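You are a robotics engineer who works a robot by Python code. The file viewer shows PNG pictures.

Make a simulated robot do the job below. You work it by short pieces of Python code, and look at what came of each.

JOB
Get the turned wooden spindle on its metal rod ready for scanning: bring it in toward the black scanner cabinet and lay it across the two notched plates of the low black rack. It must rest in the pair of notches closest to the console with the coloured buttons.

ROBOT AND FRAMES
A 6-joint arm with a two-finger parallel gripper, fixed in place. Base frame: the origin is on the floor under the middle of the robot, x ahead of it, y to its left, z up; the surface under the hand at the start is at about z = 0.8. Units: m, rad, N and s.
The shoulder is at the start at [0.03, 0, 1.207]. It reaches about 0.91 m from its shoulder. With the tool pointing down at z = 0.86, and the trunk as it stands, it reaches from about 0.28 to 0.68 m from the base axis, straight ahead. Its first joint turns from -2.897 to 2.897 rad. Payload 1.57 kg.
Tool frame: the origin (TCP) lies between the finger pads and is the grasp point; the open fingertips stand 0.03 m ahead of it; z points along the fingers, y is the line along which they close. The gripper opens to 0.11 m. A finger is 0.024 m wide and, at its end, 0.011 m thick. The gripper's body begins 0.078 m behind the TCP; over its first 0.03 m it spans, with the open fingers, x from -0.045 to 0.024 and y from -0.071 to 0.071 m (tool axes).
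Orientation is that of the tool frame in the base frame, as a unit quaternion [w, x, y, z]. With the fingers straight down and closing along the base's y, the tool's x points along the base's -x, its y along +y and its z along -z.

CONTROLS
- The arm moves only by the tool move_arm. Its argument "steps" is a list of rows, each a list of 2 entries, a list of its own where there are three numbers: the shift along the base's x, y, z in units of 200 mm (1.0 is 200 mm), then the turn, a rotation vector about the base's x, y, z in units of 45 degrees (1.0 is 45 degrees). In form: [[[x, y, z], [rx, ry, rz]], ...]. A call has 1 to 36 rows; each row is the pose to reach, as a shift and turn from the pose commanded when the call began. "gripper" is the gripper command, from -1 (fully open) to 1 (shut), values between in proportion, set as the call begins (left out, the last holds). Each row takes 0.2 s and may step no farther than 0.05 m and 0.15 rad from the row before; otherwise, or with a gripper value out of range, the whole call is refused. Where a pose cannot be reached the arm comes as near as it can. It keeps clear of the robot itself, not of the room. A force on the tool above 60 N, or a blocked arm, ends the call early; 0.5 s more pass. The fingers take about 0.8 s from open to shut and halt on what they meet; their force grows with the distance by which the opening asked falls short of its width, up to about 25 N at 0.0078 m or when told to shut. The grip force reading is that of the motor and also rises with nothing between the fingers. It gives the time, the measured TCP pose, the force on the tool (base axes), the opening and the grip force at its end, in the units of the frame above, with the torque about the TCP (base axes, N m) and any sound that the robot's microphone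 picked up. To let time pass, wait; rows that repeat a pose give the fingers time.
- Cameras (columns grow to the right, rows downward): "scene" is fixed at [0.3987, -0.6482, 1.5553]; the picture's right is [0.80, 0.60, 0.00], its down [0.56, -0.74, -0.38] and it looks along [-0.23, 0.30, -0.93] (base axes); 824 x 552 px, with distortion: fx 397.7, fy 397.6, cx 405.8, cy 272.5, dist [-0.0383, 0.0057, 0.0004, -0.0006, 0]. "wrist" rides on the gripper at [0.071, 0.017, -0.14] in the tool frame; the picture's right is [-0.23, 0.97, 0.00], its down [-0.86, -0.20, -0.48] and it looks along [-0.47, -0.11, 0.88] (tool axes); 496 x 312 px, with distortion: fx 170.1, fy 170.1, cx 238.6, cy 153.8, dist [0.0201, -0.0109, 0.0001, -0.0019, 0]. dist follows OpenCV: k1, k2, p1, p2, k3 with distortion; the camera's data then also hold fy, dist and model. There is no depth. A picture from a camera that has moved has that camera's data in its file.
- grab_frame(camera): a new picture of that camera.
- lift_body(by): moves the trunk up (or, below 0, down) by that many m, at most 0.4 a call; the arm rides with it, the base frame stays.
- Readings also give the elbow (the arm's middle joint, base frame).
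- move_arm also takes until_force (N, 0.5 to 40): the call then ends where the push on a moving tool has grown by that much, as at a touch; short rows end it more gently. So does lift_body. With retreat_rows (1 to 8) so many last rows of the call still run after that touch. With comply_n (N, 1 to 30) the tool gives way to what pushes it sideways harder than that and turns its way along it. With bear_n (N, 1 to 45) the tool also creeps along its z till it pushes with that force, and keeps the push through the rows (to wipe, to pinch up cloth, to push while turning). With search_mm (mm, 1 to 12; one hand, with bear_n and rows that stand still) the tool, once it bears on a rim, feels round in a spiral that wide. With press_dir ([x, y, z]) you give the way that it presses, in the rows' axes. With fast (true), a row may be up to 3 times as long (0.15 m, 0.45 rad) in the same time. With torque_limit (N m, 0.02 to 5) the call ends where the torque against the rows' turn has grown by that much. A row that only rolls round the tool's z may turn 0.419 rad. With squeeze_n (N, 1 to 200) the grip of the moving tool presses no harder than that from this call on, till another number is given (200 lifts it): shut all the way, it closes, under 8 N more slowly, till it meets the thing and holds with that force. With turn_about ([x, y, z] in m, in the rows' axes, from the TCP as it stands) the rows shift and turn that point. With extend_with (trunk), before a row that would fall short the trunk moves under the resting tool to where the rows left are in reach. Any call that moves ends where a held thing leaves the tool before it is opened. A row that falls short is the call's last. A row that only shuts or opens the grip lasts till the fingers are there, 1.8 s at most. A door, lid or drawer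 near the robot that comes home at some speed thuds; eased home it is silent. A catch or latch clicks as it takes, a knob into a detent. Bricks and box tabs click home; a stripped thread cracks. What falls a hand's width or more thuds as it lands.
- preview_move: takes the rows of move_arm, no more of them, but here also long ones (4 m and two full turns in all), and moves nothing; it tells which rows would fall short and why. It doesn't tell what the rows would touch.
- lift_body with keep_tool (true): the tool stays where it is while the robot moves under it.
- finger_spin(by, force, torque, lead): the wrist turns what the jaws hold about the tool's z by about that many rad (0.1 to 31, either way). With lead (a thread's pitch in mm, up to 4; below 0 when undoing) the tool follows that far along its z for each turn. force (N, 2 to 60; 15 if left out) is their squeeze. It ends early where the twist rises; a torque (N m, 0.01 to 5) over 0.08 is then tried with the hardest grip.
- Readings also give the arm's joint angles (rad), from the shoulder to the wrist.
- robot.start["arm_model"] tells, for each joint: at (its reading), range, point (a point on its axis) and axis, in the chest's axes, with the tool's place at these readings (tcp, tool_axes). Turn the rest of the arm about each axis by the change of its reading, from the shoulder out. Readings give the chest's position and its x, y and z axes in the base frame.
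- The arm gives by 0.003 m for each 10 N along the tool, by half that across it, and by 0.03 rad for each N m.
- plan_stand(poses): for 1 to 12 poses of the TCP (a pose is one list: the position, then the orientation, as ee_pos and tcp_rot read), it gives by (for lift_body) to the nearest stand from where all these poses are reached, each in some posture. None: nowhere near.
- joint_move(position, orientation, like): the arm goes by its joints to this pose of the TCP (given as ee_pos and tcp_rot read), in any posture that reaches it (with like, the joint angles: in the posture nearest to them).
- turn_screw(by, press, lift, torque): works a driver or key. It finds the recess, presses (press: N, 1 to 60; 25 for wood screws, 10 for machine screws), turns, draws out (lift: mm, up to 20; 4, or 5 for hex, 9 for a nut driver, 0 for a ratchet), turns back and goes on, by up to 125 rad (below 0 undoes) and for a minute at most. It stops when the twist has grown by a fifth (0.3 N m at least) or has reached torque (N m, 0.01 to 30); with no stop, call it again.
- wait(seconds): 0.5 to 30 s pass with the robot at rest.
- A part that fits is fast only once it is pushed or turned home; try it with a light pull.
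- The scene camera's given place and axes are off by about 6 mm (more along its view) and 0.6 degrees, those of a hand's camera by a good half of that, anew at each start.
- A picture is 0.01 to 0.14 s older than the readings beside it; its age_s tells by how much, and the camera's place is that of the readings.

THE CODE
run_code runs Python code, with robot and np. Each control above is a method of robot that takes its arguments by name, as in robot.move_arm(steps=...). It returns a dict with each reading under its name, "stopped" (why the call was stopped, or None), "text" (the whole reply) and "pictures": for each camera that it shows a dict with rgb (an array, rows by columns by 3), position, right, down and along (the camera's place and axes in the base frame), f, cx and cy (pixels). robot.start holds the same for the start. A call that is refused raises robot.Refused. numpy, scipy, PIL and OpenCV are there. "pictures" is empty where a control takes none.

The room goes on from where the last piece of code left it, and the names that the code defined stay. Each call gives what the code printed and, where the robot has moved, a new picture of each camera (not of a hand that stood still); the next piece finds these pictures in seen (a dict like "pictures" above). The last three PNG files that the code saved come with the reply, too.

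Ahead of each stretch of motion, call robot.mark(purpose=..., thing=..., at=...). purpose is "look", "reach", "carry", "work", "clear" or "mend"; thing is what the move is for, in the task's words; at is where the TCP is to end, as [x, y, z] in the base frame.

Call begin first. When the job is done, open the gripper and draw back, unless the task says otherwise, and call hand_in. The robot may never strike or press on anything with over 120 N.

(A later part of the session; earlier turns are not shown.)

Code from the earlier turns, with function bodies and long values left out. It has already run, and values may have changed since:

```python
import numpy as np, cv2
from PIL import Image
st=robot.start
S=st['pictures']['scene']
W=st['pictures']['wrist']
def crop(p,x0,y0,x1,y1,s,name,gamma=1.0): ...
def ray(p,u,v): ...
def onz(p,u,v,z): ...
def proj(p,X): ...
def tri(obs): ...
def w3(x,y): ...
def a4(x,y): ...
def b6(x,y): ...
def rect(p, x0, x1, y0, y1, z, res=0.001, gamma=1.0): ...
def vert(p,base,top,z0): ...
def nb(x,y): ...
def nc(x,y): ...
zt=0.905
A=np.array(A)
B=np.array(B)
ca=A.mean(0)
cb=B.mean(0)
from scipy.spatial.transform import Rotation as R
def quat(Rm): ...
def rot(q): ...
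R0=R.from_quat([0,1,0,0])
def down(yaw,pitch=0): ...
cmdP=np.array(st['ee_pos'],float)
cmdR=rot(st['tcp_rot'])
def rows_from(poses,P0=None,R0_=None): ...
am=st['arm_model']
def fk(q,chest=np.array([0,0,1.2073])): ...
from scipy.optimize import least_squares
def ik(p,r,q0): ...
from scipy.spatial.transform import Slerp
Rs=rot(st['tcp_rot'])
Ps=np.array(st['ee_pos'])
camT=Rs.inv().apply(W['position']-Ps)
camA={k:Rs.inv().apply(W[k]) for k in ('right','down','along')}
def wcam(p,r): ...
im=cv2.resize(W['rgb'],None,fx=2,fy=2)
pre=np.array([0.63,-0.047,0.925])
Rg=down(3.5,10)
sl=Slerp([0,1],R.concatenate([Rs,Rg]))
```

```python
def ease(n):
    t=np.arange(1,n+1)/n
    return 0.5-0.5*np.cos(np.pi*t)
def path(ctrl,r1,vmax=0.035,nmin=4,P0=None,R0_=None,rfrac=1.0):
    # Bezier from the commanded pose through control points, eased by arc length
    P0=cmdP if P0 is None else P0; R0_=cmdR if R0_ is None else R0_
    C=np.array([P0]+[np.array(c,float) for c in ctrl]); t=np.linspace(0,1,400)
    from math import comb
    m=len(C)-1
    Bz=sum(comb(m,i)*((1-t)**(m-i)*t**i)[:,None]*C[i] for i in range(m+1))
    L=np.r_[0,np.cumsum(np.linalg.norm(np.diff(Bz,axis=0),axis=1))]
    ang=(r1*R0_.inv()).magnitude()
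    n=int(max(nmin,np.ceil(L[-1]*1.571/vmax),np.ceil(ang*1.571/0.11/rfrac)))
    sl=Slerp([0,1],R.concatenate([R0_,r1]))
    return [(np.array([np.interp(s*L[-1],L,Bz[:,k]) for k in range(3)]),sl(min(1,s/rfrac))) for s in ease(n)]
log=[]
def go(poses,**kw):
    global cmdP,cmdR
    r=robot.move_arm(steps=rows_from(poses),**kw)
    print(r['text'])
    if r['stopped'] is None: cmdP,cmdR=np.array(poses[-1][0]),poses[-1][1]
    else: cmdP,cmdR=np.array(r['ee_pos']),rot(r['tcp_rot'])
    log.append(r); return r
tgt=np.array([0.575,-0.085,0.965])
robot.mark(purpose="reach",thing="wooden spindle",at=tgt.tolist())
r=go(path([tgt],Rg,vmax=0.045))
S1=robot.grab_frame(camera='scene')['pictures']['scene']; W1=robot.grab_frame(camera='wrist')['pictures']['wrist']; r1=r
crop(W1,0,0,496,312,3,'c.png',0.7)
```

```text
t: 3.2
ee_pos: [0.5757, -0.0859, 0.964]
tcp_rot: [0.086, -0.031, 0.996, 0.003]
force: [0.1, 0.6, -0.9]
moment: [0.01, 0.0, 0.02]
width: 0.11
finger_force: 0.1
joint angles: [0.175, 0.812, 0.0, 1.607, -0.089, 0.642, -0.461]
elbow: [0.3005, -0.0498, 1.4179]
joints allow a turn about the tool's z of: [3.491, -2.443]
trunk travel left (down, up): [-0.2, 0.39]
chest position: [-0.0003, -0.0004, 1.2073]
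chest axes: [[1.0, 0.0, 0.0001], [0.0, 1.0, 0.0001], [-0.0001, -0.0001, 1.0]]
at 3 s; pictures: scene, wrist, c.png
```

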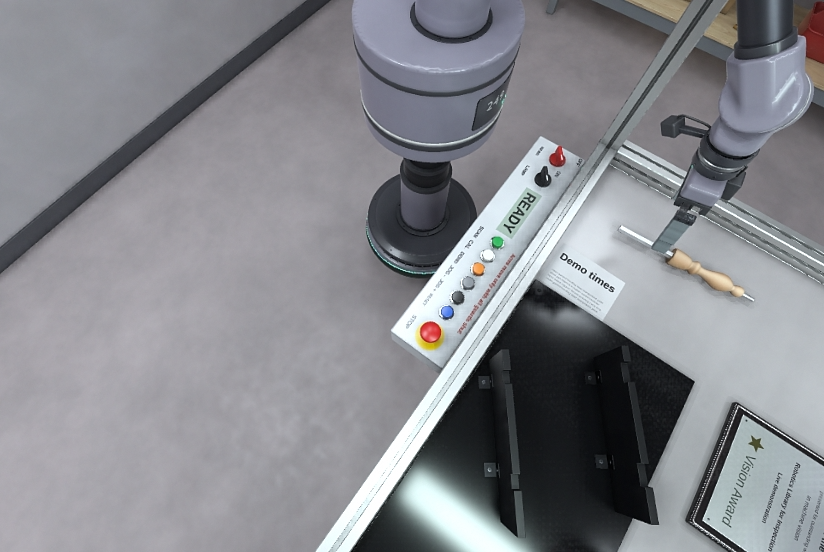

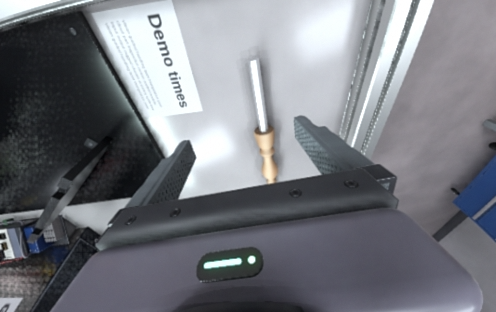

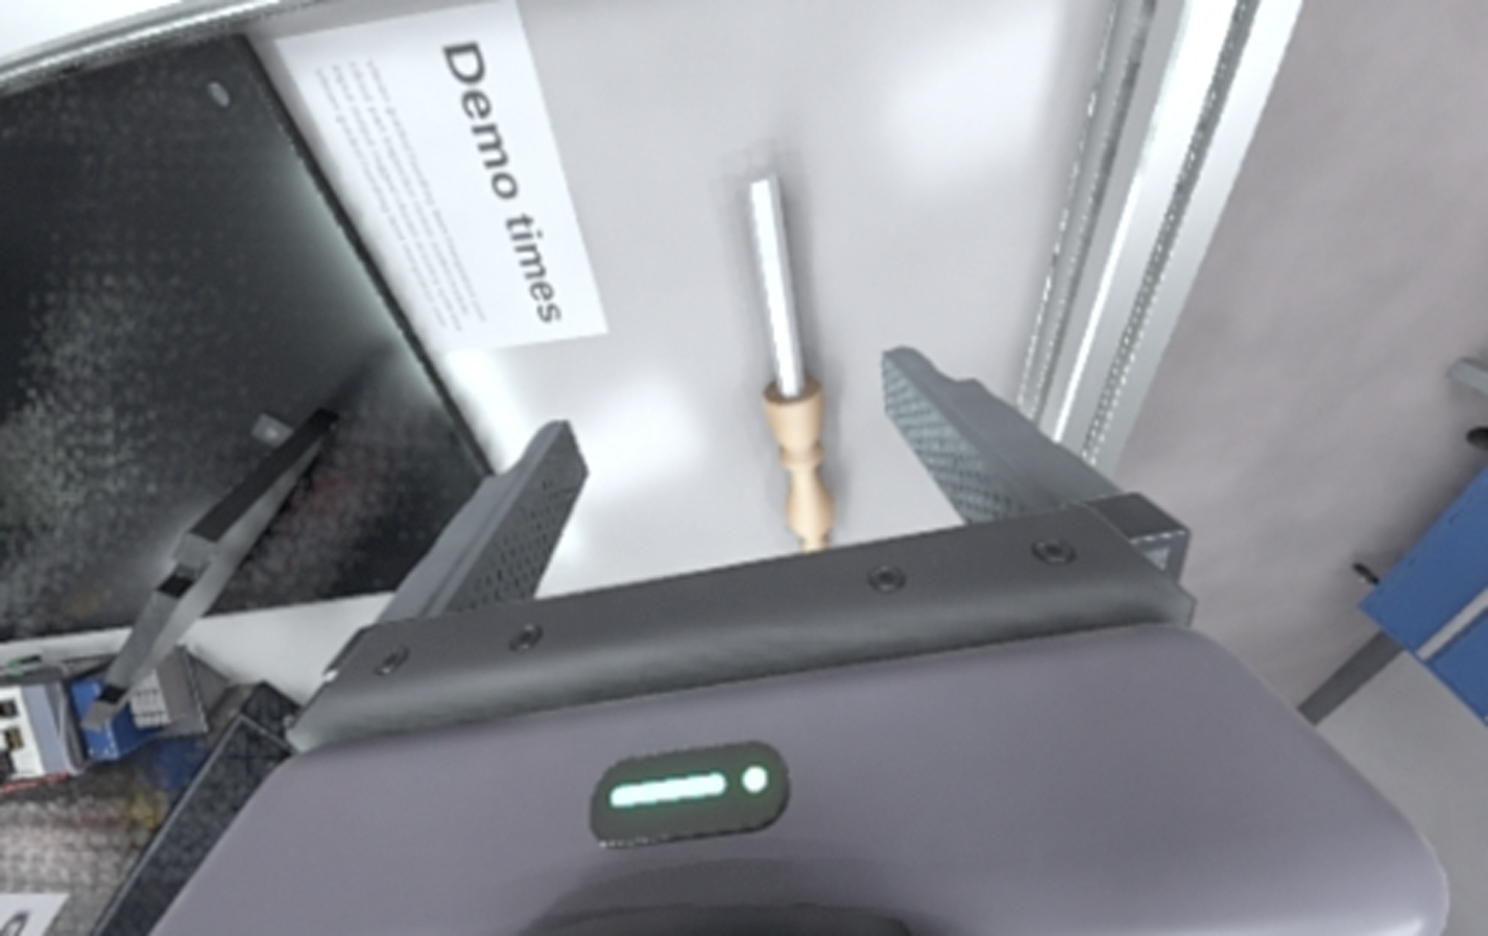

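```python
def avg(cam,n=4):
    ps=[robot.grab_frame(camera=cam)['pictures'][cam] for _ in range(n)]
    d=dict(ps[0]); d['rgb']=np.mean([p['rgb'].astype(float) for p in ps],0).round().astype(np.uint8); return d
def tiles(items,name,h=12,s=14,gamma=0.7,cols=4):
    T=[]
    for it in items:
        p,u,v=it[:3]; u0=int(round(u))-h; v0=int(round(v))-h
        im=cv2.copyMakeBorder(p['rgb'],40,40,40,40,cv2.BORDER_CONSTANT)[v0+40:v0+2*h+41,u0+40:u0+2*h+41].astype(np.float32)
        lo,hi=np.percentile(im,0.5),np.percentile(im,99.5)
        im=(np.clip((im-lo)/(hi-lo),0,1)**gamma*255).astype(np.uint8)
        im=np.ascontiguousarray(cv2.resize(im,None,fx=s,fy=s,interpolation=cv2.INTER_CUBIC))
        x=int(round((u-u0+.5)*s-.5)); y=int(round((v-v0+.5)*s-.5))
        cv2.drawMarker(im,(x,y),(255,0,0),cv2.MARKER_CROSS,14,1)
        cv2.putText(im,'%s %.1f %.1f'%(it[3] if len(it)>3 else '',u,v),(3,14),0,0.5,(255,0,255),1)
        T.append(im)
    while len(T)%cols: T.append(np.zeros_like(T[0]))
    Image.fromarray(np.vstack([np.hstack(T[i:i+cols]) for i in range(0,len(T),cols)])).save(name)
tiles([(S,624.8,282.0,'paperA'),(W1,*w3(607,332),'paperA'),(S,539,290,'screw'),(W1,*w3(219,94),'screw'),
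       (S,*a4(599,311),'foot'),(W1,*w3(269,431),'foot'),(S,*b6(178,230),'rodend'),(W1,*w3(763,178),'rodend'),
       (S,*a4(754,183),'Btop'),(W1,*w3(215,543),'Btop'),(S,*b6(490,395),'cup'),(W1,*w3(792,392),'cup')],'a.png')
crop(W1,10,125,130,250,9,'b.png',0.55)
crop(S1,630,160,760,290,9,'c.png',0.7)
```

```text
at 3 s; pictures: a.png, b.png, c.png
```

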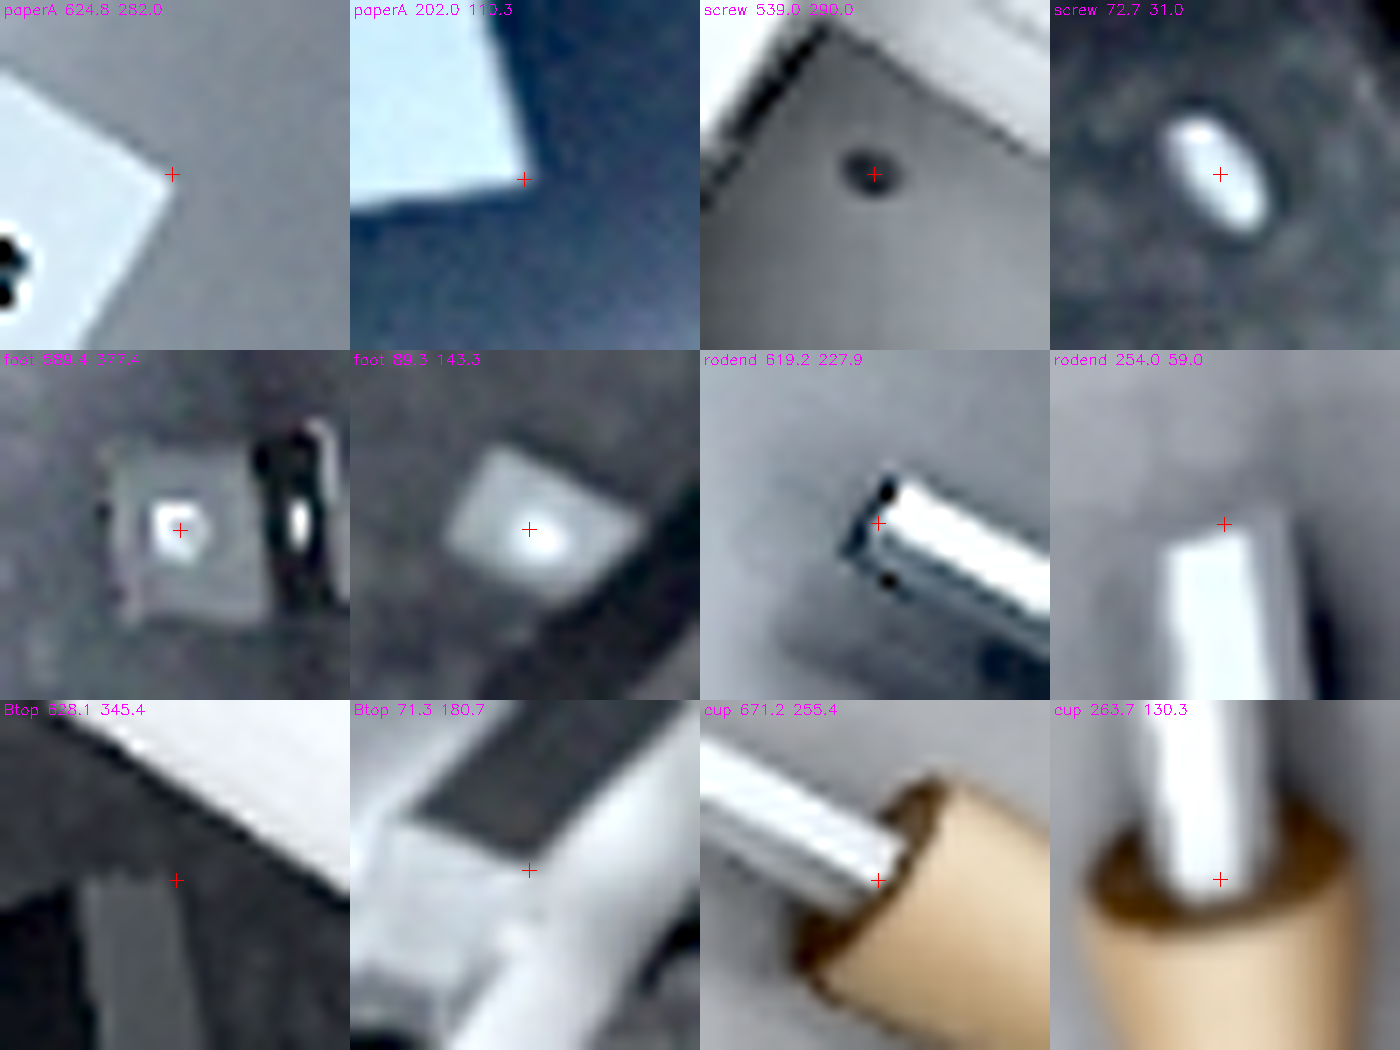

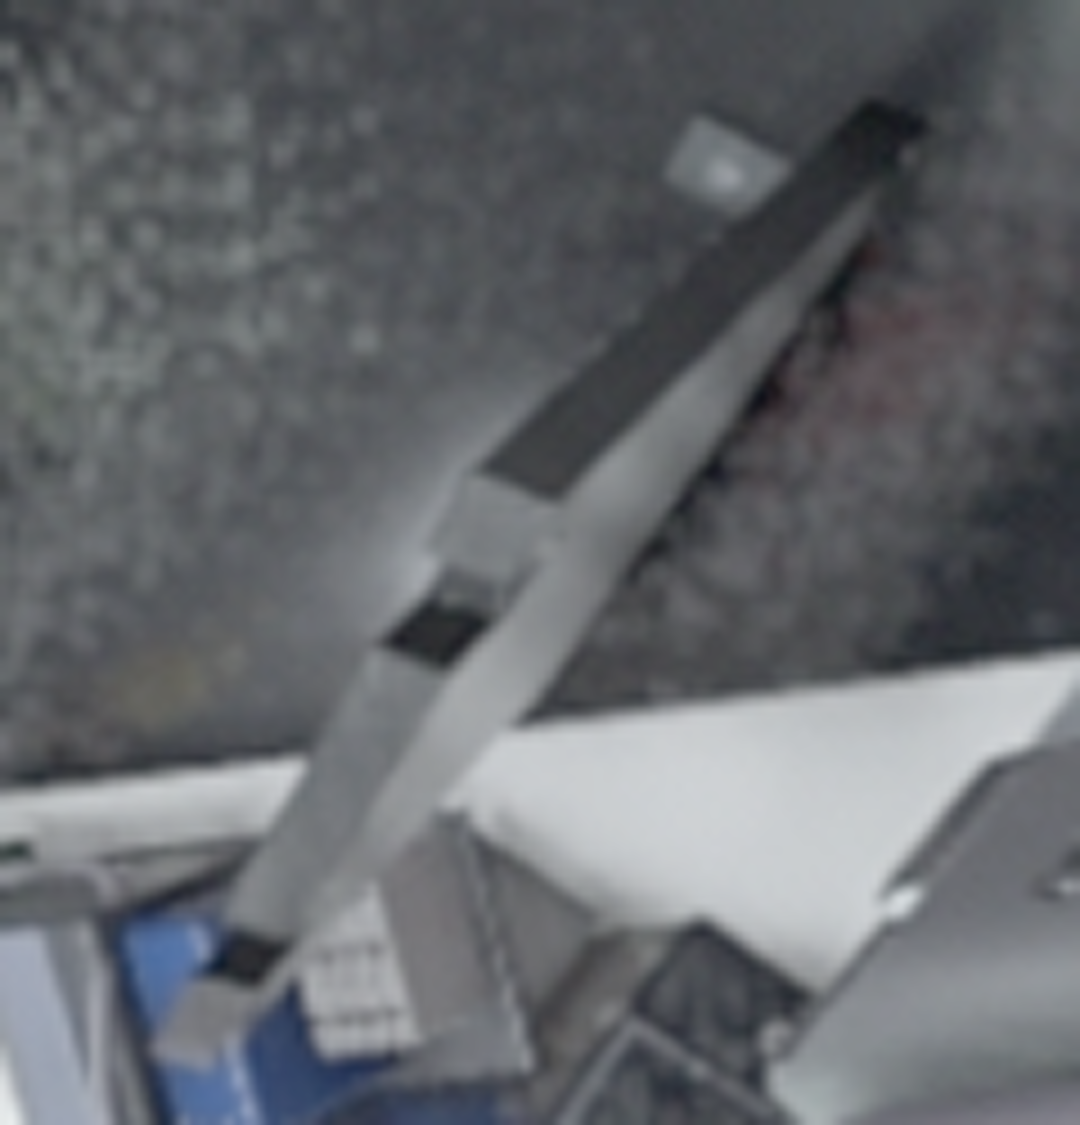

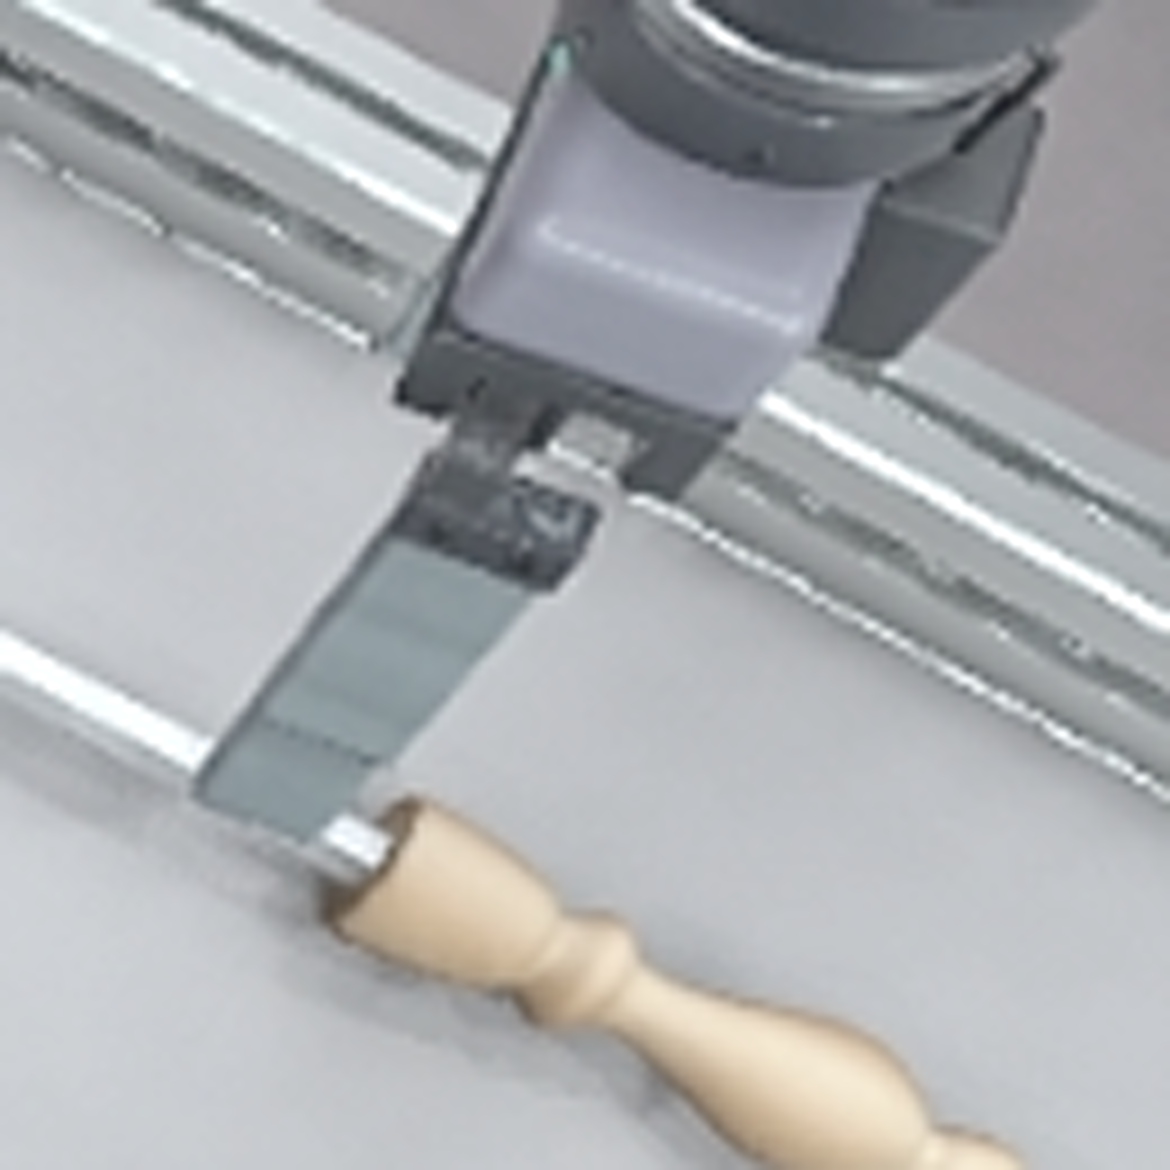

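```python
def cr(x0,y0,s): return lambda x,y:(x0+(x+.5)/s-.5,y0+(y+.5)/s-.5)
wb=cr(10,125,9); sc=cr(630,160,9); s4=cr(440,0,4)
views={'S':(S,None),'W0':(W,(np.array(st['ee_pos']),rot(st['tcp_rot']))),'W1':(W1,(np.array(r1['ee_pos']),rot(r1['tcp_rot'])))}
obs={
'paperA':[('S',624.9,282.4,.4),('W1',202.6,110.7,.4)],
'screw':[('S',538.8,289.9,.3),('W1',72.5,31.0,.4),('W0',260.7,150.3,1.5)],
'foot':[('S',589.3,377.4,.3),('W1',89.9,143.9,.4)],
'rodend':[('S',618.6,228.0,.7),('W1',254.0,59.0,.7)],
'cup':[('S',671.0,254.8,.5),('W1',263.6,129.3,.5)],
'Bo':[('S',627.8,345.0,.4),('W1',71.4,180.3,.4)],
'Bi':[('S',621.2,345.3,.4),('W1',62.6,177.0,.4)],
'B2i':[('S',*nc(530,657),.4),('W1',*wb(378,645),.5)],
'B2o':[('S',*nc(628,657),.4),('W1',*wb(447,672),.5)],
'B4i':[('S',*a4(820,748),.5),('W1',*wb(200,975),.6)],
'B4o':[('S',*a4(849,749),.5),('W1',*wb(255,988),.6)],
'B5i':[('S',*a4(844,898),.5),('W1',*wb(157,1052),.7)],
'B5o':[('S',*a4(875,898),.5),('W1',*wb(205,1063),.7)],
'Bbase':[('S',*a4(617,232),.7),('W1',*wb(868,98),.7)],
'green':[('S',*s4(231,970),.5),('W0',*w3(811,302),.5)],
'white':[('S',*s4(190,1022),.5),('W0',*w3(765,313),.5)],
'orange':[('S',*s4(153,1076),.5),('W0',*w3(719,323),.5)],
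'blue':[('S',*s4(28,1248),.5),('W0',*w3(590,351),.5)],
'ccorner':[('S',391,331,.8),('W0',*w3(456,297),.6)],
'ccorner2':[('S',541,136.5,1.0),('W0',*w3(1245,102),.6)],
'lcd1':[('S',*s4(350,750),.6),('W0',*w3(1016,228),.6)],
'lcd2':[('S',*s4(405,783),.6),('W0',*w3(1016,279),.6)],
'lcd3':[('S',*s4(283,955),.6),('W0',*w3(848,317),.6)],
'lcd4':[('S',*s4(224,916),.6),('W0',*w3(843,269),.6)],
}
known=[]  # (view, world point, u, v, sigma)
def tw(v,pt): P,Rr=views[v][1]; return P+Rr.apply(pt)
known+= [('S',tw('W1',[0.012,-0.066,0.03]),*sc(195,797),1.2),('S',tw('W1',[-0.012,-0.066,0.03]),*sc(315,847),1.2),
         ('S',tw('W0',[0.012,-0.066,0.03]),*s4(97,858),1.5),('S',tw('W0',[-0.012,-0.066,0.03]),*s4(148,885),1.5)]
for pt,uv in [([0.012,-0.055,0.03],(567,420)),([-0.012,-0.055,0.03],(588,472)),([0.012,0.055,0.03],(882,352)),([-0.012,0.055,0.03],(885,415))]:
    known.append(('W1',tw('W1',pt),*w3(*uv),1.5))
for k in known: print(k[0],proj(views[k[0]][0],k[1])[0]-k[2:4])
def adj(p,x,wrist):
    d=dict(p); M=np.stack([p['right'],p['down'],p['along']],1); e=x[6:12] if wrist else x[0:6]
    d['position']=p['position']+M@e[:3]; M2=M@R.from_rotvec(e[3:]).as_matrix()
    d['right'],d['down'],d['along']=M2.T; return d
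def BA(verbose=True):
    names=list(obs)
    X0=np.array([tri([(views[o[0]][0],o[1],o[2]) for o in obs[n]])[0] for n in names])
    sig=np.array([.004,.004,.007,.007,.007,.007,.0025,.0025,.003,.004,.004,.004])
    def f(x):
        cams={k:adj(v[0],x,k[0]=='W') for k,v in views.items()}
        X=x[12:].reshape(-1,3); res=[x[:12]/sig]
        for n,P in zip(names,X):
            for v,u,w,s in obs[n]: res.append((proj(cams[v],P)[0]-[u,w])/s)
        for v,P,u,w,s in known: res.append((proj(cams[v],P)[0]-[u,w])/s)
        D=dict(zip(names,X))
        for grp in level:
            z=np.array([D[n][2] for n in grp]); res.append((z-z.mean())/0.0005)
        return np.concatenate(res)
    s=least_squares(f,np.r_[np.zeros(12),X0.ravel()],loss='soft_l1',f_scale=2)
    cov=np.linalg.inv(s.jac.T@s.jac); sd=np.sqrt(np.diag(cov))
    cams={k:adj(v[0],s.x,k[0]=='W') for k,v in views.items()}
    D=dict(zip(names,s.x[12:].reshape(-1,3)))
    if verbose:
        print('cost',s.cost,'cam',s.x[:12])
        for i,n in enumerate(names): print(n,D[n],sd[12+3*i:15+3*i],[np.round(proj(cams[v],D[n])[0]-[u,w],1).tolist() for v,u,w,_ in obs[n]])
        for k in known: print(k[0],proj(cams[k[0]],k[1])[0]-k[2:4])
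    return s.x[:12],cams,D
level=[['Bo','Bi','B2i','B2o','B4i','B4o','B5i','B5o'],['green','white','orange','blue']]
xc,cams,D=BA()
```

```text
S [4.2232 5.1103]
S [5.0514 5.4083]
S [2.9149 2.7458]
S [4.3516 4.9709]
W1 [-1.4705 -0.638 ]
W1 [-0.7004  0.6802]
W1 [-4.5588 -0.8108]
W1 [-3.5503 -0.5541]
cost 12.40321973302155 cam [ 0.0006  0.0031 -0.0023 -0.003   0.0062  0.0103 -0.0015 -0.0011  0.0014
 -0.0028 -0.0047 -0.0061]
paperA [ 0.598  -0.1524  0.7986] [0.0013 0.0011 0.0023] [[0.3, 0.1], [-0.1, -0.2]]
screw [ 0.4599 -0.2797  0.8111] [0.0011 0.0012 0.0017] [[0.0, -0.0], [-0.0, 0.0], [-0.2, -1.0]]
foot [ 0.6199 -0.375   0.8131] [0.0014 0.0013 0.0018] [[0.0, 0.0], [-0.0, -0.1]]
rodend [ 0.5302 -0.0536  0.812 ] [0.0014 0.0014 0.0036] [[-0.0, -0.0], [0.0, 0.0]]
cup [ 0.6462 -0.0488  0.8163] [0.0018 0.0013 0.003 ] [[-0.1, -0.0], [0.1, 0.1]]
Bo [ 0.6178 -0.3289  0.9161] [0.0012 0.0012 0.0016] [[-0.1, 0.1], [0.1, -0.0]]
Bi [ 0.6095 -0.3354  0.9159] [0.0012 0.0012 0.0016] [[0.2, 0.1], [-0.1, -0.2]]
B2i [ 0.6425 -0.3828  0.9159] [0.0014 0.0013 0.0016] [[0.1, -0.0], [-0.1, -0.1]]
B2o [ 0.6512 -0.3767  0.9162] [0.0014 0.0013 0.0016] [[-0.3, 0.1], [0.3, 0.1]]
B4i [ 0.7286 -0.5054  0.9158] [0.0019 0.0016 0.0017] [[0.3, -0.1], [-0.4, -0.1]]
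B4o [ 0.7371 -0.4998  0.9158] [0.0019 0.0016 0.0017] [[-0.1, -0.1], [-0.0, 0.4]]
B5i [ 0.756  -0.5448  0.9158] [0.0021 0.0017 0.0017] [[0.2, -0.1], [-0.4, 0.0]]
B5o [ 0.7646 -0.5388  0.916 ] [0.0021 0.0017 0.0017] [[-0.3, 0.0], [0.5, 0.7]]
Bbase [ 0.61   -0.3366  0.8114] [0.0015 0.0016 0.0022] [[-0.4, -0.1], [0.1, 0.4]]
green [ 0.3365 -0.2347  0.8046] [0.0014 0.0014 0.0029] [[-0.2, -0.0], [0.1, 0.2]]
white [ 0.3357 -0.2731  0.8046] [0.0013 0.0014 0.0029] [[0.2, 0.1], [-0.1, -0.2]]
orange [ 0.336  -0.3109  0.8047] [0.0014 0.0013 0.0029] [[-0.2, 0.1], [0.3, 0.0]]
blue [ 0.3354 -0.4241  0.8046] [0.0014 0.0014 0.0029] [[-0.2, -0.2], [0.0, 0.3]]
ccorner [ 0.2698 -0.5184  0.7963] [0.0017 0.002  0.0038] [[-0.1, -0.0], [0.0, 0.0]]
ccorner2 [0.2712 0.0904 0.784 ] [0.0021 0.011  0.013 ] [[0.1, -0.1], [-0.0, -0.0]]
lcd1 [ 0.3182 -0.0738  0.8004] [0.0017 0.0039 0.0065] [[-0.4, 0.1], [0.3, 0.2]]
lcd2 [ 0.3549 -0.074   0.8018] [0.0017 0.0036 0.006 ] [[0.3, -0.1], [-0.3, -0.2]]
lcd3 [ 0.3549 -0.207   0.7999] [0.0016 0.0022 0.0049] [[0.4, -0.1], [-0.4, -0.3]]
lcd4 [ 0.3169 -0.2066  0.8007] [0.0015 0.0021 0.005 ] [[0.2, -0.0], [-0.1, -0.1]]
S [-0.4319 -0.2426]
S [ 0.2936 -0.1422]
S [-0.869  -0.9767]
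S [0.5707 1.0553]
W1 [ 0.4641 -0.5277]
W1 [1.1106 0.896 ]
W1 [-1.5466 -0.2995]
W1 [-0.7803  0.136 ]
at 3 s; pictures: none, as the robot has not moved
```

```python
Sc=cams['S']
zt=0.916
A=np.array([onz(Sc,*nb(*q),zt) for q in [(335,420),(436,418),(350,612),(452,612)]])
B=np.array([onz(Sc,*nc(*q),zt) for q in [(480,372),(574,370),(530,657),(628,657)]])
ca=A.mean(0);cb=B.mean(0);print(ca,cb,np.linalg.norm(cb-ca),np.degrees(np.arctan2(*(cb-ca)[[1,0]])))
print('widths',np.linalg.norm(A[:2].mean(0)-A[2:].mean(0)),np.linalg.norm(B[:2].mean(0)-B[2:].mean(0)))
print(vert(cams['W1'],wb(447,672),wb(492,622),zt))
for q in [(178,230),(490,395),(770,548),(885,606),(985,662)]: print(onz(Sc,*b6(*q),0.817))
ims=[]
for c in (Sc,cams['W1']):
    im=rect(c,0.48,0.85,-0.10,0.0,0.817,0.00025)
    im=np.ascontiguousarray(np.rot90(im,-1))
    for i in range(0,38):
        cv2.line(im,(i*40,0),(i*40,20 if i%5!=2 else 40),(255,0,0),1)
        if i%5==2: cv2.putText(im,'%.2f'%(0.48+i*.01),(i*40-20,60),0,0.6,(255,0,0),1)
    cv2.line(im,(0,int((0.0556)/0.00025)),(1480,int((0.0556-0.37*0.05)/0.00025)),(0,160,0),1)
    ims.append(im)
Image.fromarray(np.vstack(ims)).save('a.png')
```

```text
[ 0.4831 -0.4884  0.916 ] [ 0.6376 -0.3664  0.916 ] 0.19684370777981144 38.28570264748324
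widths 0.021342324593553272 0.03222194247549988
(array([ 0.651 , -0.3774,  0.916 ]), array([ 0.6508, -0.3775,  0.9055]))
[ 0.5305 -0.0565  0.817 ]
[ 0.6472 -0.0501  0.817 ]
[ 0.7486 -0.046   0.817 ]
[ 0.7886 -0.0425  0.817 ]
[ 0.8237 -0.0414  0.817 ]
at 3 s; pictures: a.png
```

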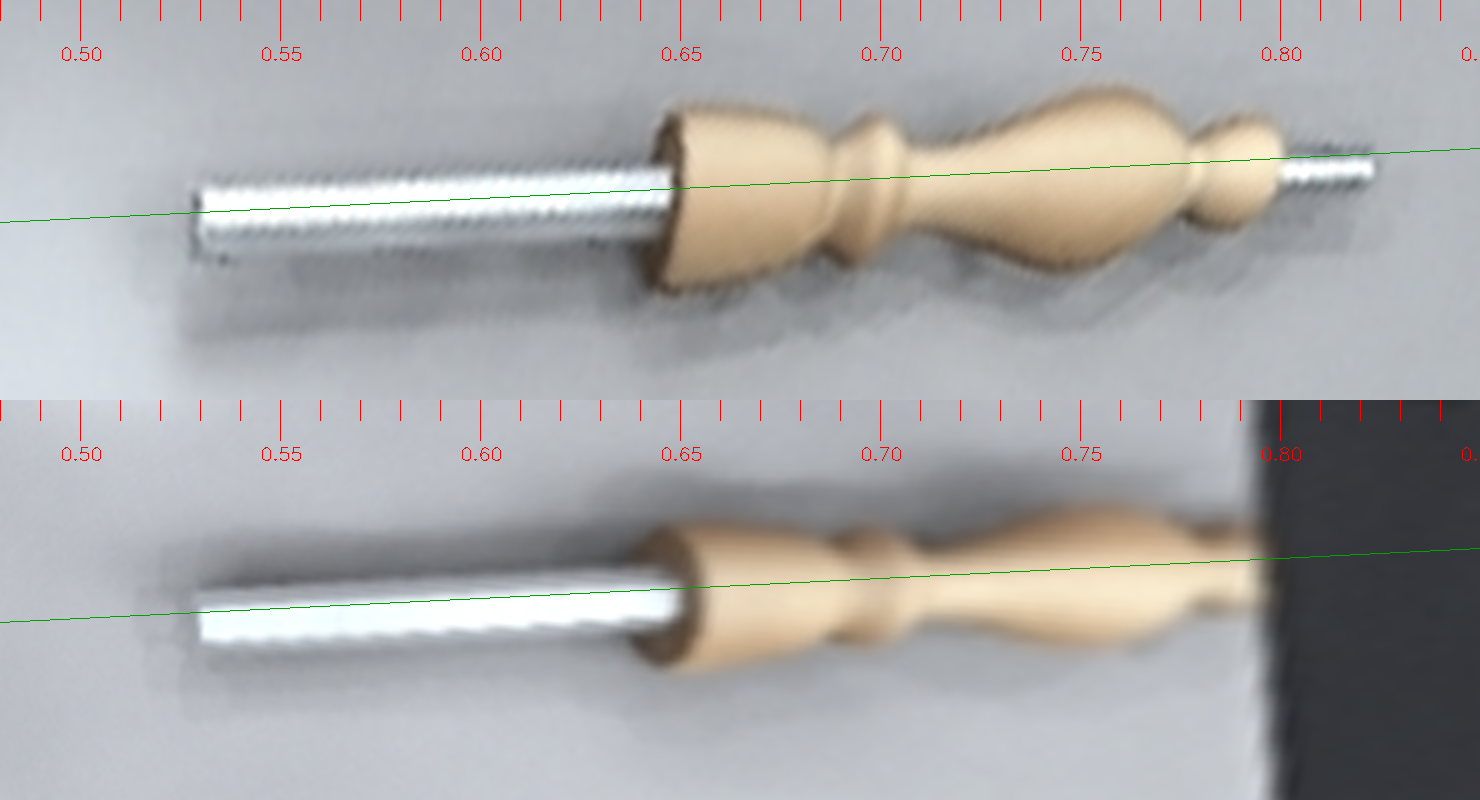

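```python
Rg=down(2.6,10); G=np.array([0.657,-0.0486,0.8355])
poses=path([[0.635,-0.05,0.94],[0.648,-0.049,0.89],G],Rg,vmax=0.03,rfrac=0.6)
pv=robot.preview_move(steps=rows_from(poses))['text'];print(pv)
if 'every row' in pv:
    robot.mark(purpose="reach",thing="wooden spindle",at=G.tolist())
    r=go(poses,gripper=-0.3)
    W2=robot.grab_frame(camera='wrist')['pictures']['wrist'];S2=robot.grab_frame(camera='scene')['pictures']['scene'];r2=r
    crop(W2,120,0,380,200,5,'b.png',0.8); crop(S2,610,170,780,320,7,'c.png',0.8)
```

```text
every row is in reach
t: 5.4
ee_pos: [0.6567, -0.0508, 0.8353]
tcp_rot: [0.085, -0.021, 0.996, 0.001]
force: [-0.6, 0.4, -0.2]
moment: [-0.01, -0.01, -0.02]
width: 0.0721
finger_force: 0.1
joint angles: [0.087, 1.269, 0.0, 1.089, -0.15, 0.712, -0.339]
elbow: [0.3682, -0.0293, 1.2726]
joints allow a turn about the tool's z of: [3.316, -2.618]
trunk travel left (down, up): [-0.2, 0.39]
chest position: [-0.0002, -0.0002, 1.2073]
chest axes: [[1.0, 0.0, 0.0], [0.0, 1.0, 0.0], [0.0, 0.0, 1.0]]
at 5 s; pictures: scene, wrist, b.png, c.png
```

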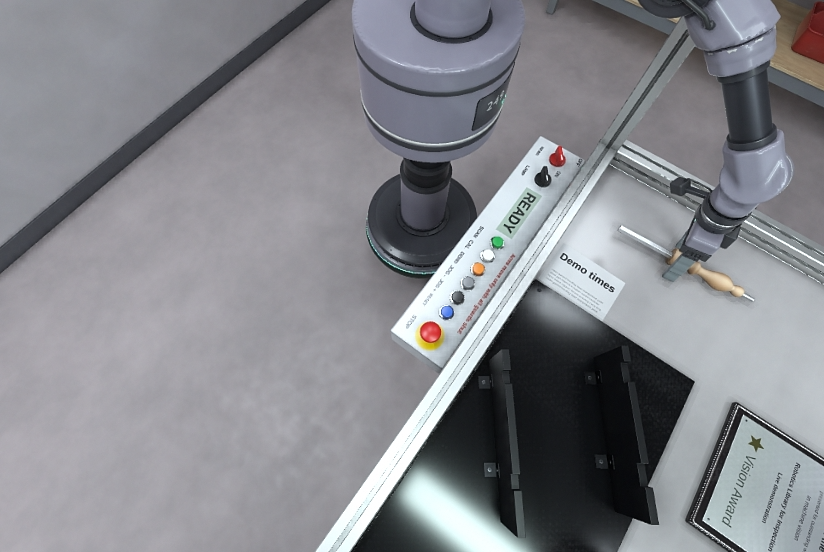

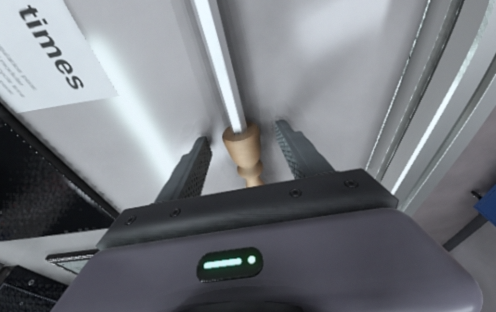

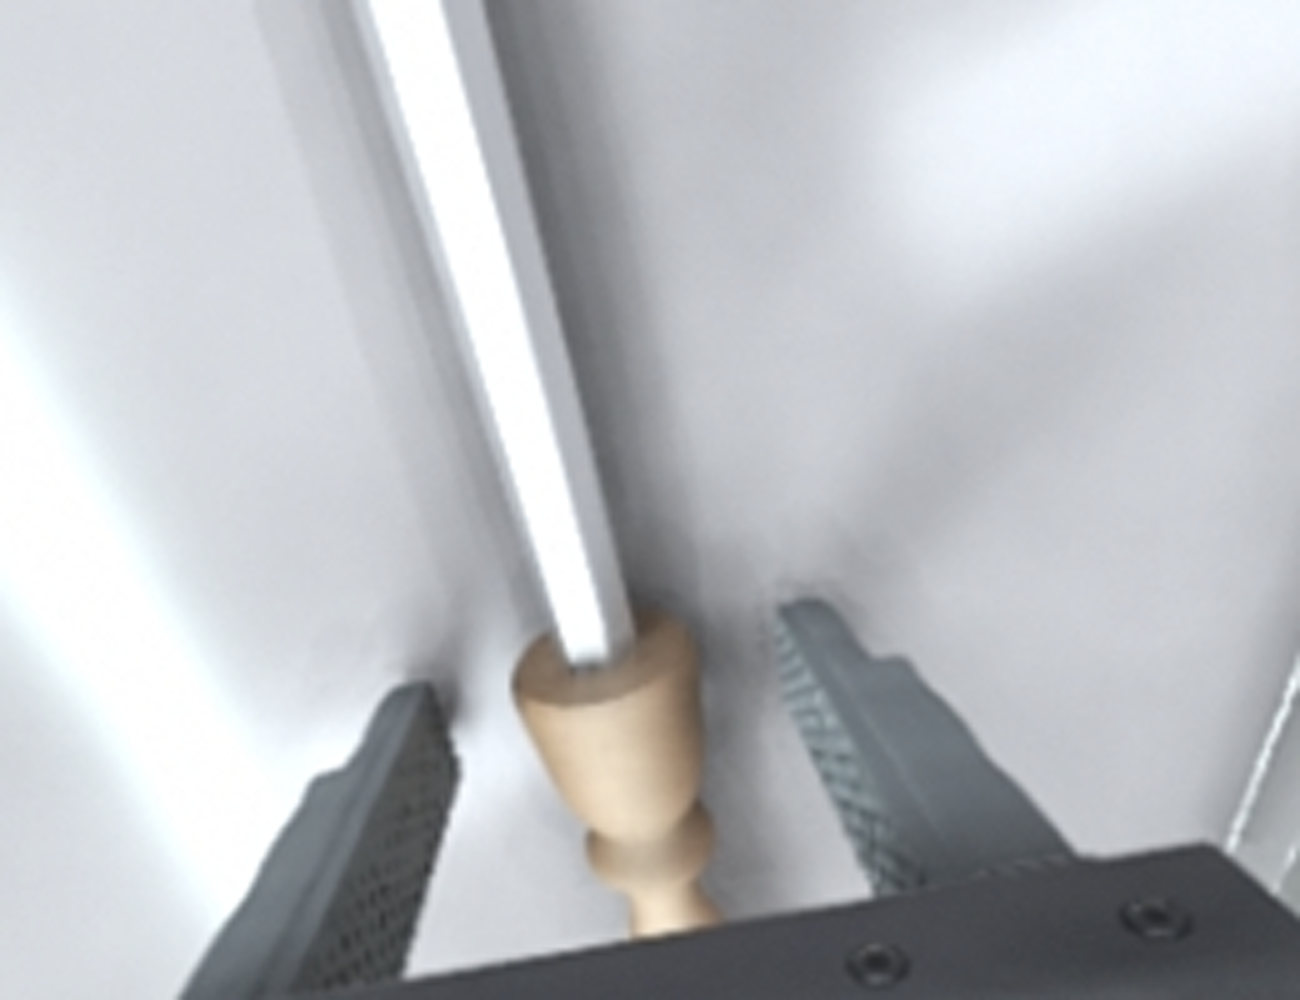

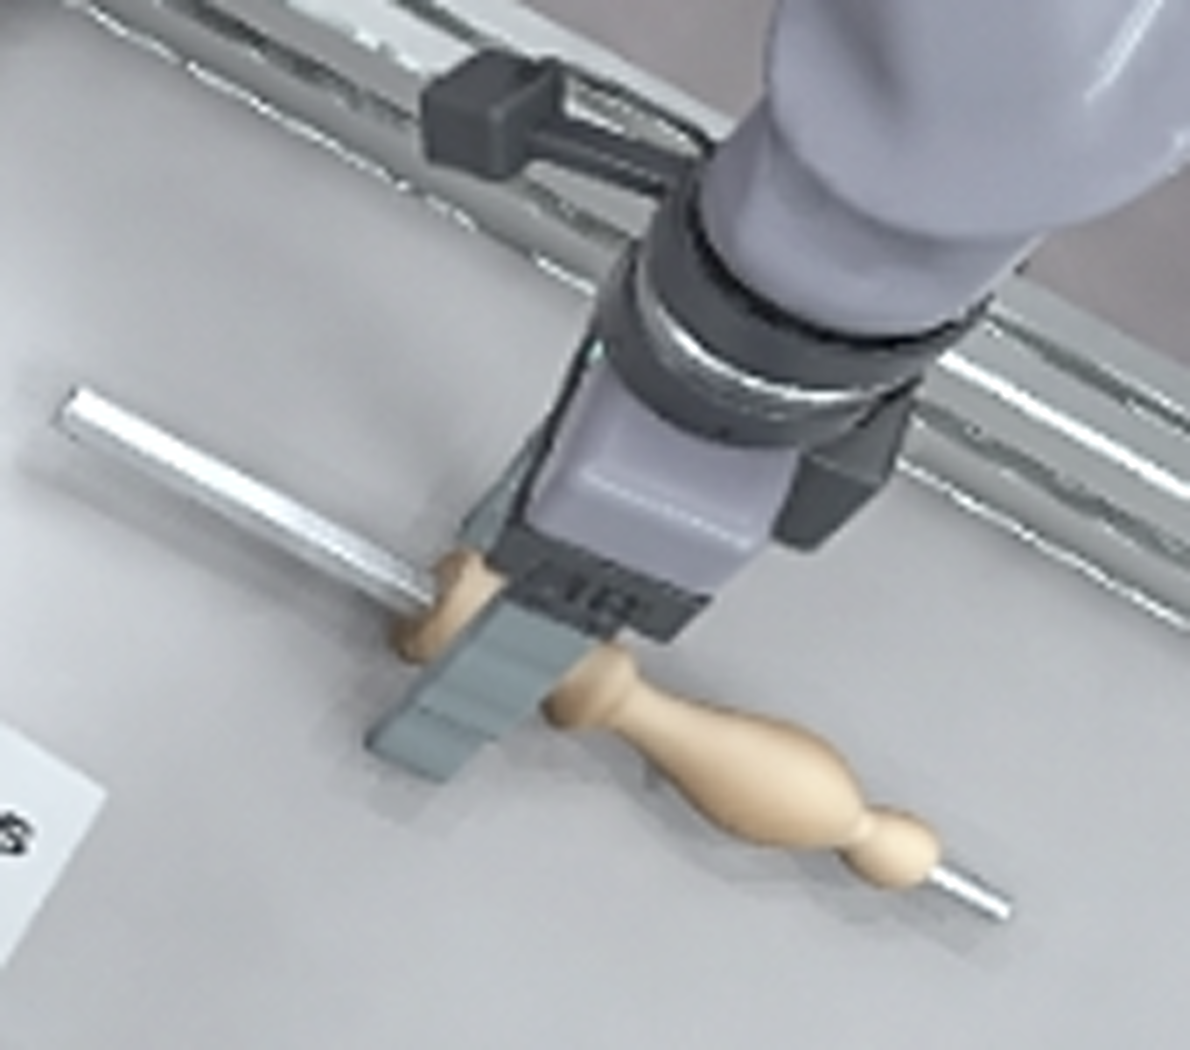

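```python
w5=cr(120,0,5)
W2c=adj(W2,xc,True)
P2=np.array(r2['ee_pos']);R2=rot(r2['tcp_rot'])
print('cam implied tcp',W2['position']-R2.apply(camT))
for q in [(513,690),(697,635),(605,660),(355,0),(484,0),(420,0),(650,850)]:
    X=onz(W2c,*w5(*q),0.817); print(q,X,R2.inv().apply(X-P2))
for q in [(430,682),(779,606)]:
    X=onz(W2c,*w5(*q),0.804); print(q,X,R2.inv().apply(X-P2))
print(tri([(W2c,*w5(605,660)),(Sc,671.0,254.8),(cams['W1'],263.6,129.3)]))
print(tri([(W2c,118.5,94.5),(Sc,624.9,282.4),(cams['W1'],202.6,110.7)]))
print(fk(np.array(r2['joint angles']))[0])
```

```text
cam implied tcp [ 0.6561 -0.0508  0.8353]
(513, 690) [ 0.65  -0.069  0.817] [ 0.0105 -0.0179  0.0168]
(697, 635) [ 0.6449 -0.0318  0.817 ] [0.0139 0.0195 0.0161]
(605, 660) [ 0.6468 -0.05    0.817 ] [0.0128 0.0013 0.0164]
(355, 0) [ 0.5485 -0.0637  0.817 ] [ 0.1102 -0.0083 -0.0004]
(484, 0) [ 0.5513 -0.0481  0.817 ] [0.1068 0.0071 0.0002]
(420, 0) [ 0.5499 -0.0559  0.817 ] [ 0.1085 -0.0005 -0.0001]
(650, 850) [ 0.6989 -0.0486  0.817 ] [-0.0385  0.0005  0.0252]
(430, 682) [ 0.6526 -0.0885  0.804 ] [ 0.0109 -0.0374  0.0299]
(779, 606) [ 0.6491 -0.0139  0.804 ] [0.0112 0.0373 0.0298]
(array([ 0.6459, -0.0495,  0.8175]), [array([ 0.4, -0.6]), array([-0. , -0.1]), array([-0.2,  0.4])])
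(array([ 0.5973, -0.1529,  0.7999]), [array([1. , 0.5]), array([ 0.2, -0.2]), array([-0.5, -0.3])])
[ 0.6573 -0.05    0.8363]
at 5 s; pictures: none, as the robot has not moved
```

```python
robot.mark(purpose="reach",thing="wooden spindle",at=G.tolist())
r=go([(cmdP,cmdR)],gripper=1.0)
W3=robot.grab_frame(camera='wrist')['pictures']['wrist'];S3=robot.grab_frame(camera='scene')['pictures']['scene'];r3=r
crop(W3,120,0,380,200,5,'b.png',0.8); crop(S3,610,170,780,320,7,'c.png',0.8)
```

```text
t: 6.6
ee_pos: [0.6566, -0.0509, 0.8353]
tcp_rot: [0.086, -0.02, 0.996, 0.001]
force: [-0.5, 0.1, -0.1]
mean force: [-0.08, -0.1, -0.03]
moment: [0.03, -0.02, 0.0]
width: 0.0356
finger_force: 24.9
joint angles: [0.087, 1.269, 0.0, 1.091, -0.148, 0.709, -0.339]
elbow: [0.3682, -0.0293, 1.2726]
joints allow a turn about the tool's z of: [3.316, -2.618]
trunk travel left (down, up): [-0.2, 0.39]
chest position: [-0.0002, -0.0003, 1.2073]
chest axes: [[1.0, 0.0, 0.0], [0.0, 1.0, 0.0], [0.0, 0.0, 1.0]]
at 7 s; pictures: scene, wrist, b.png, c.png
```

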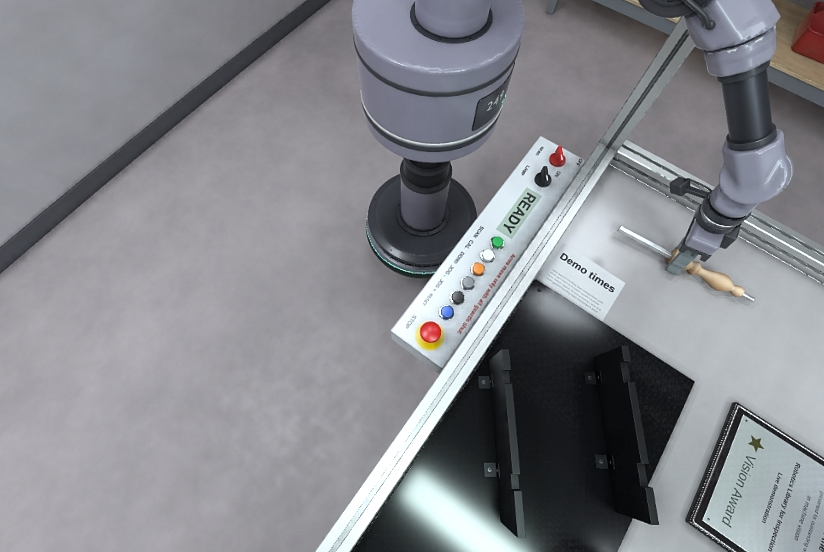

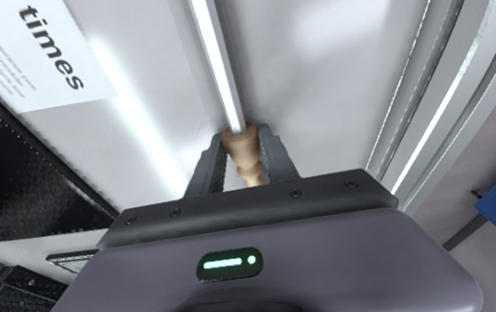

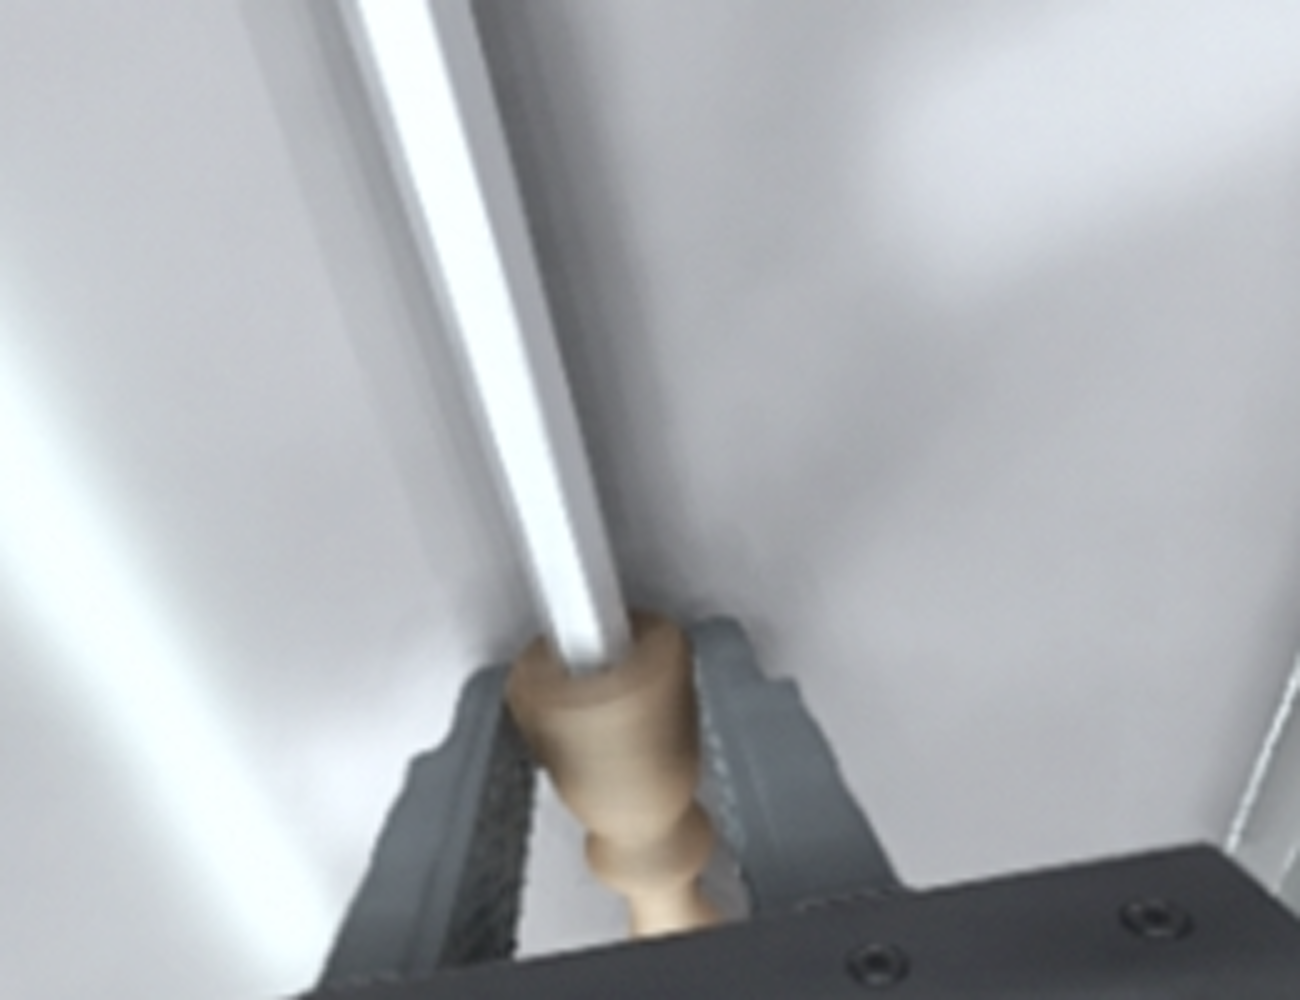

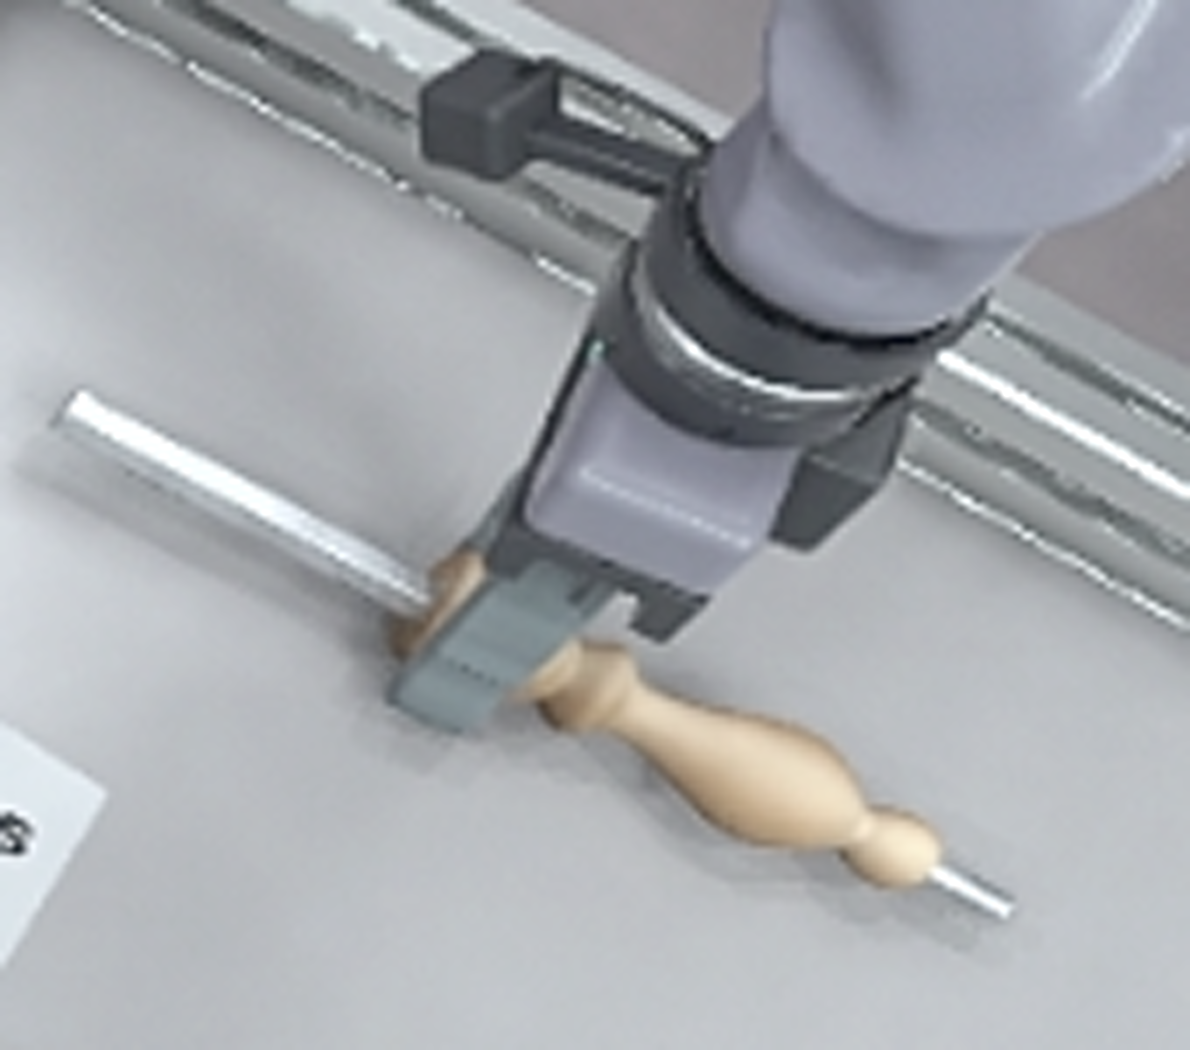

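```python
tgt=np.array([0.585,-0.26,1.0])
poses=path([[0.657,-0.0486,0.97],[0.635,-0.12,1.0],tgt],down(22,10),vmax=0.035)
# keep the first rows free of any turn while the spindle leaves the table
sl=Slerp([0,1],R.concatenate([cmdR,down(22,10)]))
poses=[(p,sl(float(np.clip((cmdP[1]-p[1])/(cmdP[1]-tgt[1]),0,1)))) for p,_ in poses]
pv=robot.preview_move(steps=rows_from(poses+[([0.5355,-0.447,0.98],down(38.3,10)),([0.5355,-0.447,0.93],down(38.3,10))]))['text'];print(pv)
if 'every row' in pv:
    robot.mark(purpose="carry",thing="wooden spindle",at=tgt.tolist())
    r=go(poses)
    W4=robot.grab_frame(camera='wrist')['pictures']['wrist'];S4=robot.grab_frame(camera='scene')['pictures']['scene'];r4=r
    crop(W4,0,0,380,260,4,'b.png',0.6); crop(S4,540,200,780,400,6,'c.png',0.7)
```

```text
would fall short: row 16, 17 (row 16: the arm is stretched; short by 0.008 m and 0.017 rad; no clear posture reaches the last pose from here; it does with the tool turned by [-0.209, -0.157, -0.052] rad about the base axes; with extend_with the robot looks for a place from which the rows are in reach)
at 7 s; pictures: scene, wrist
```

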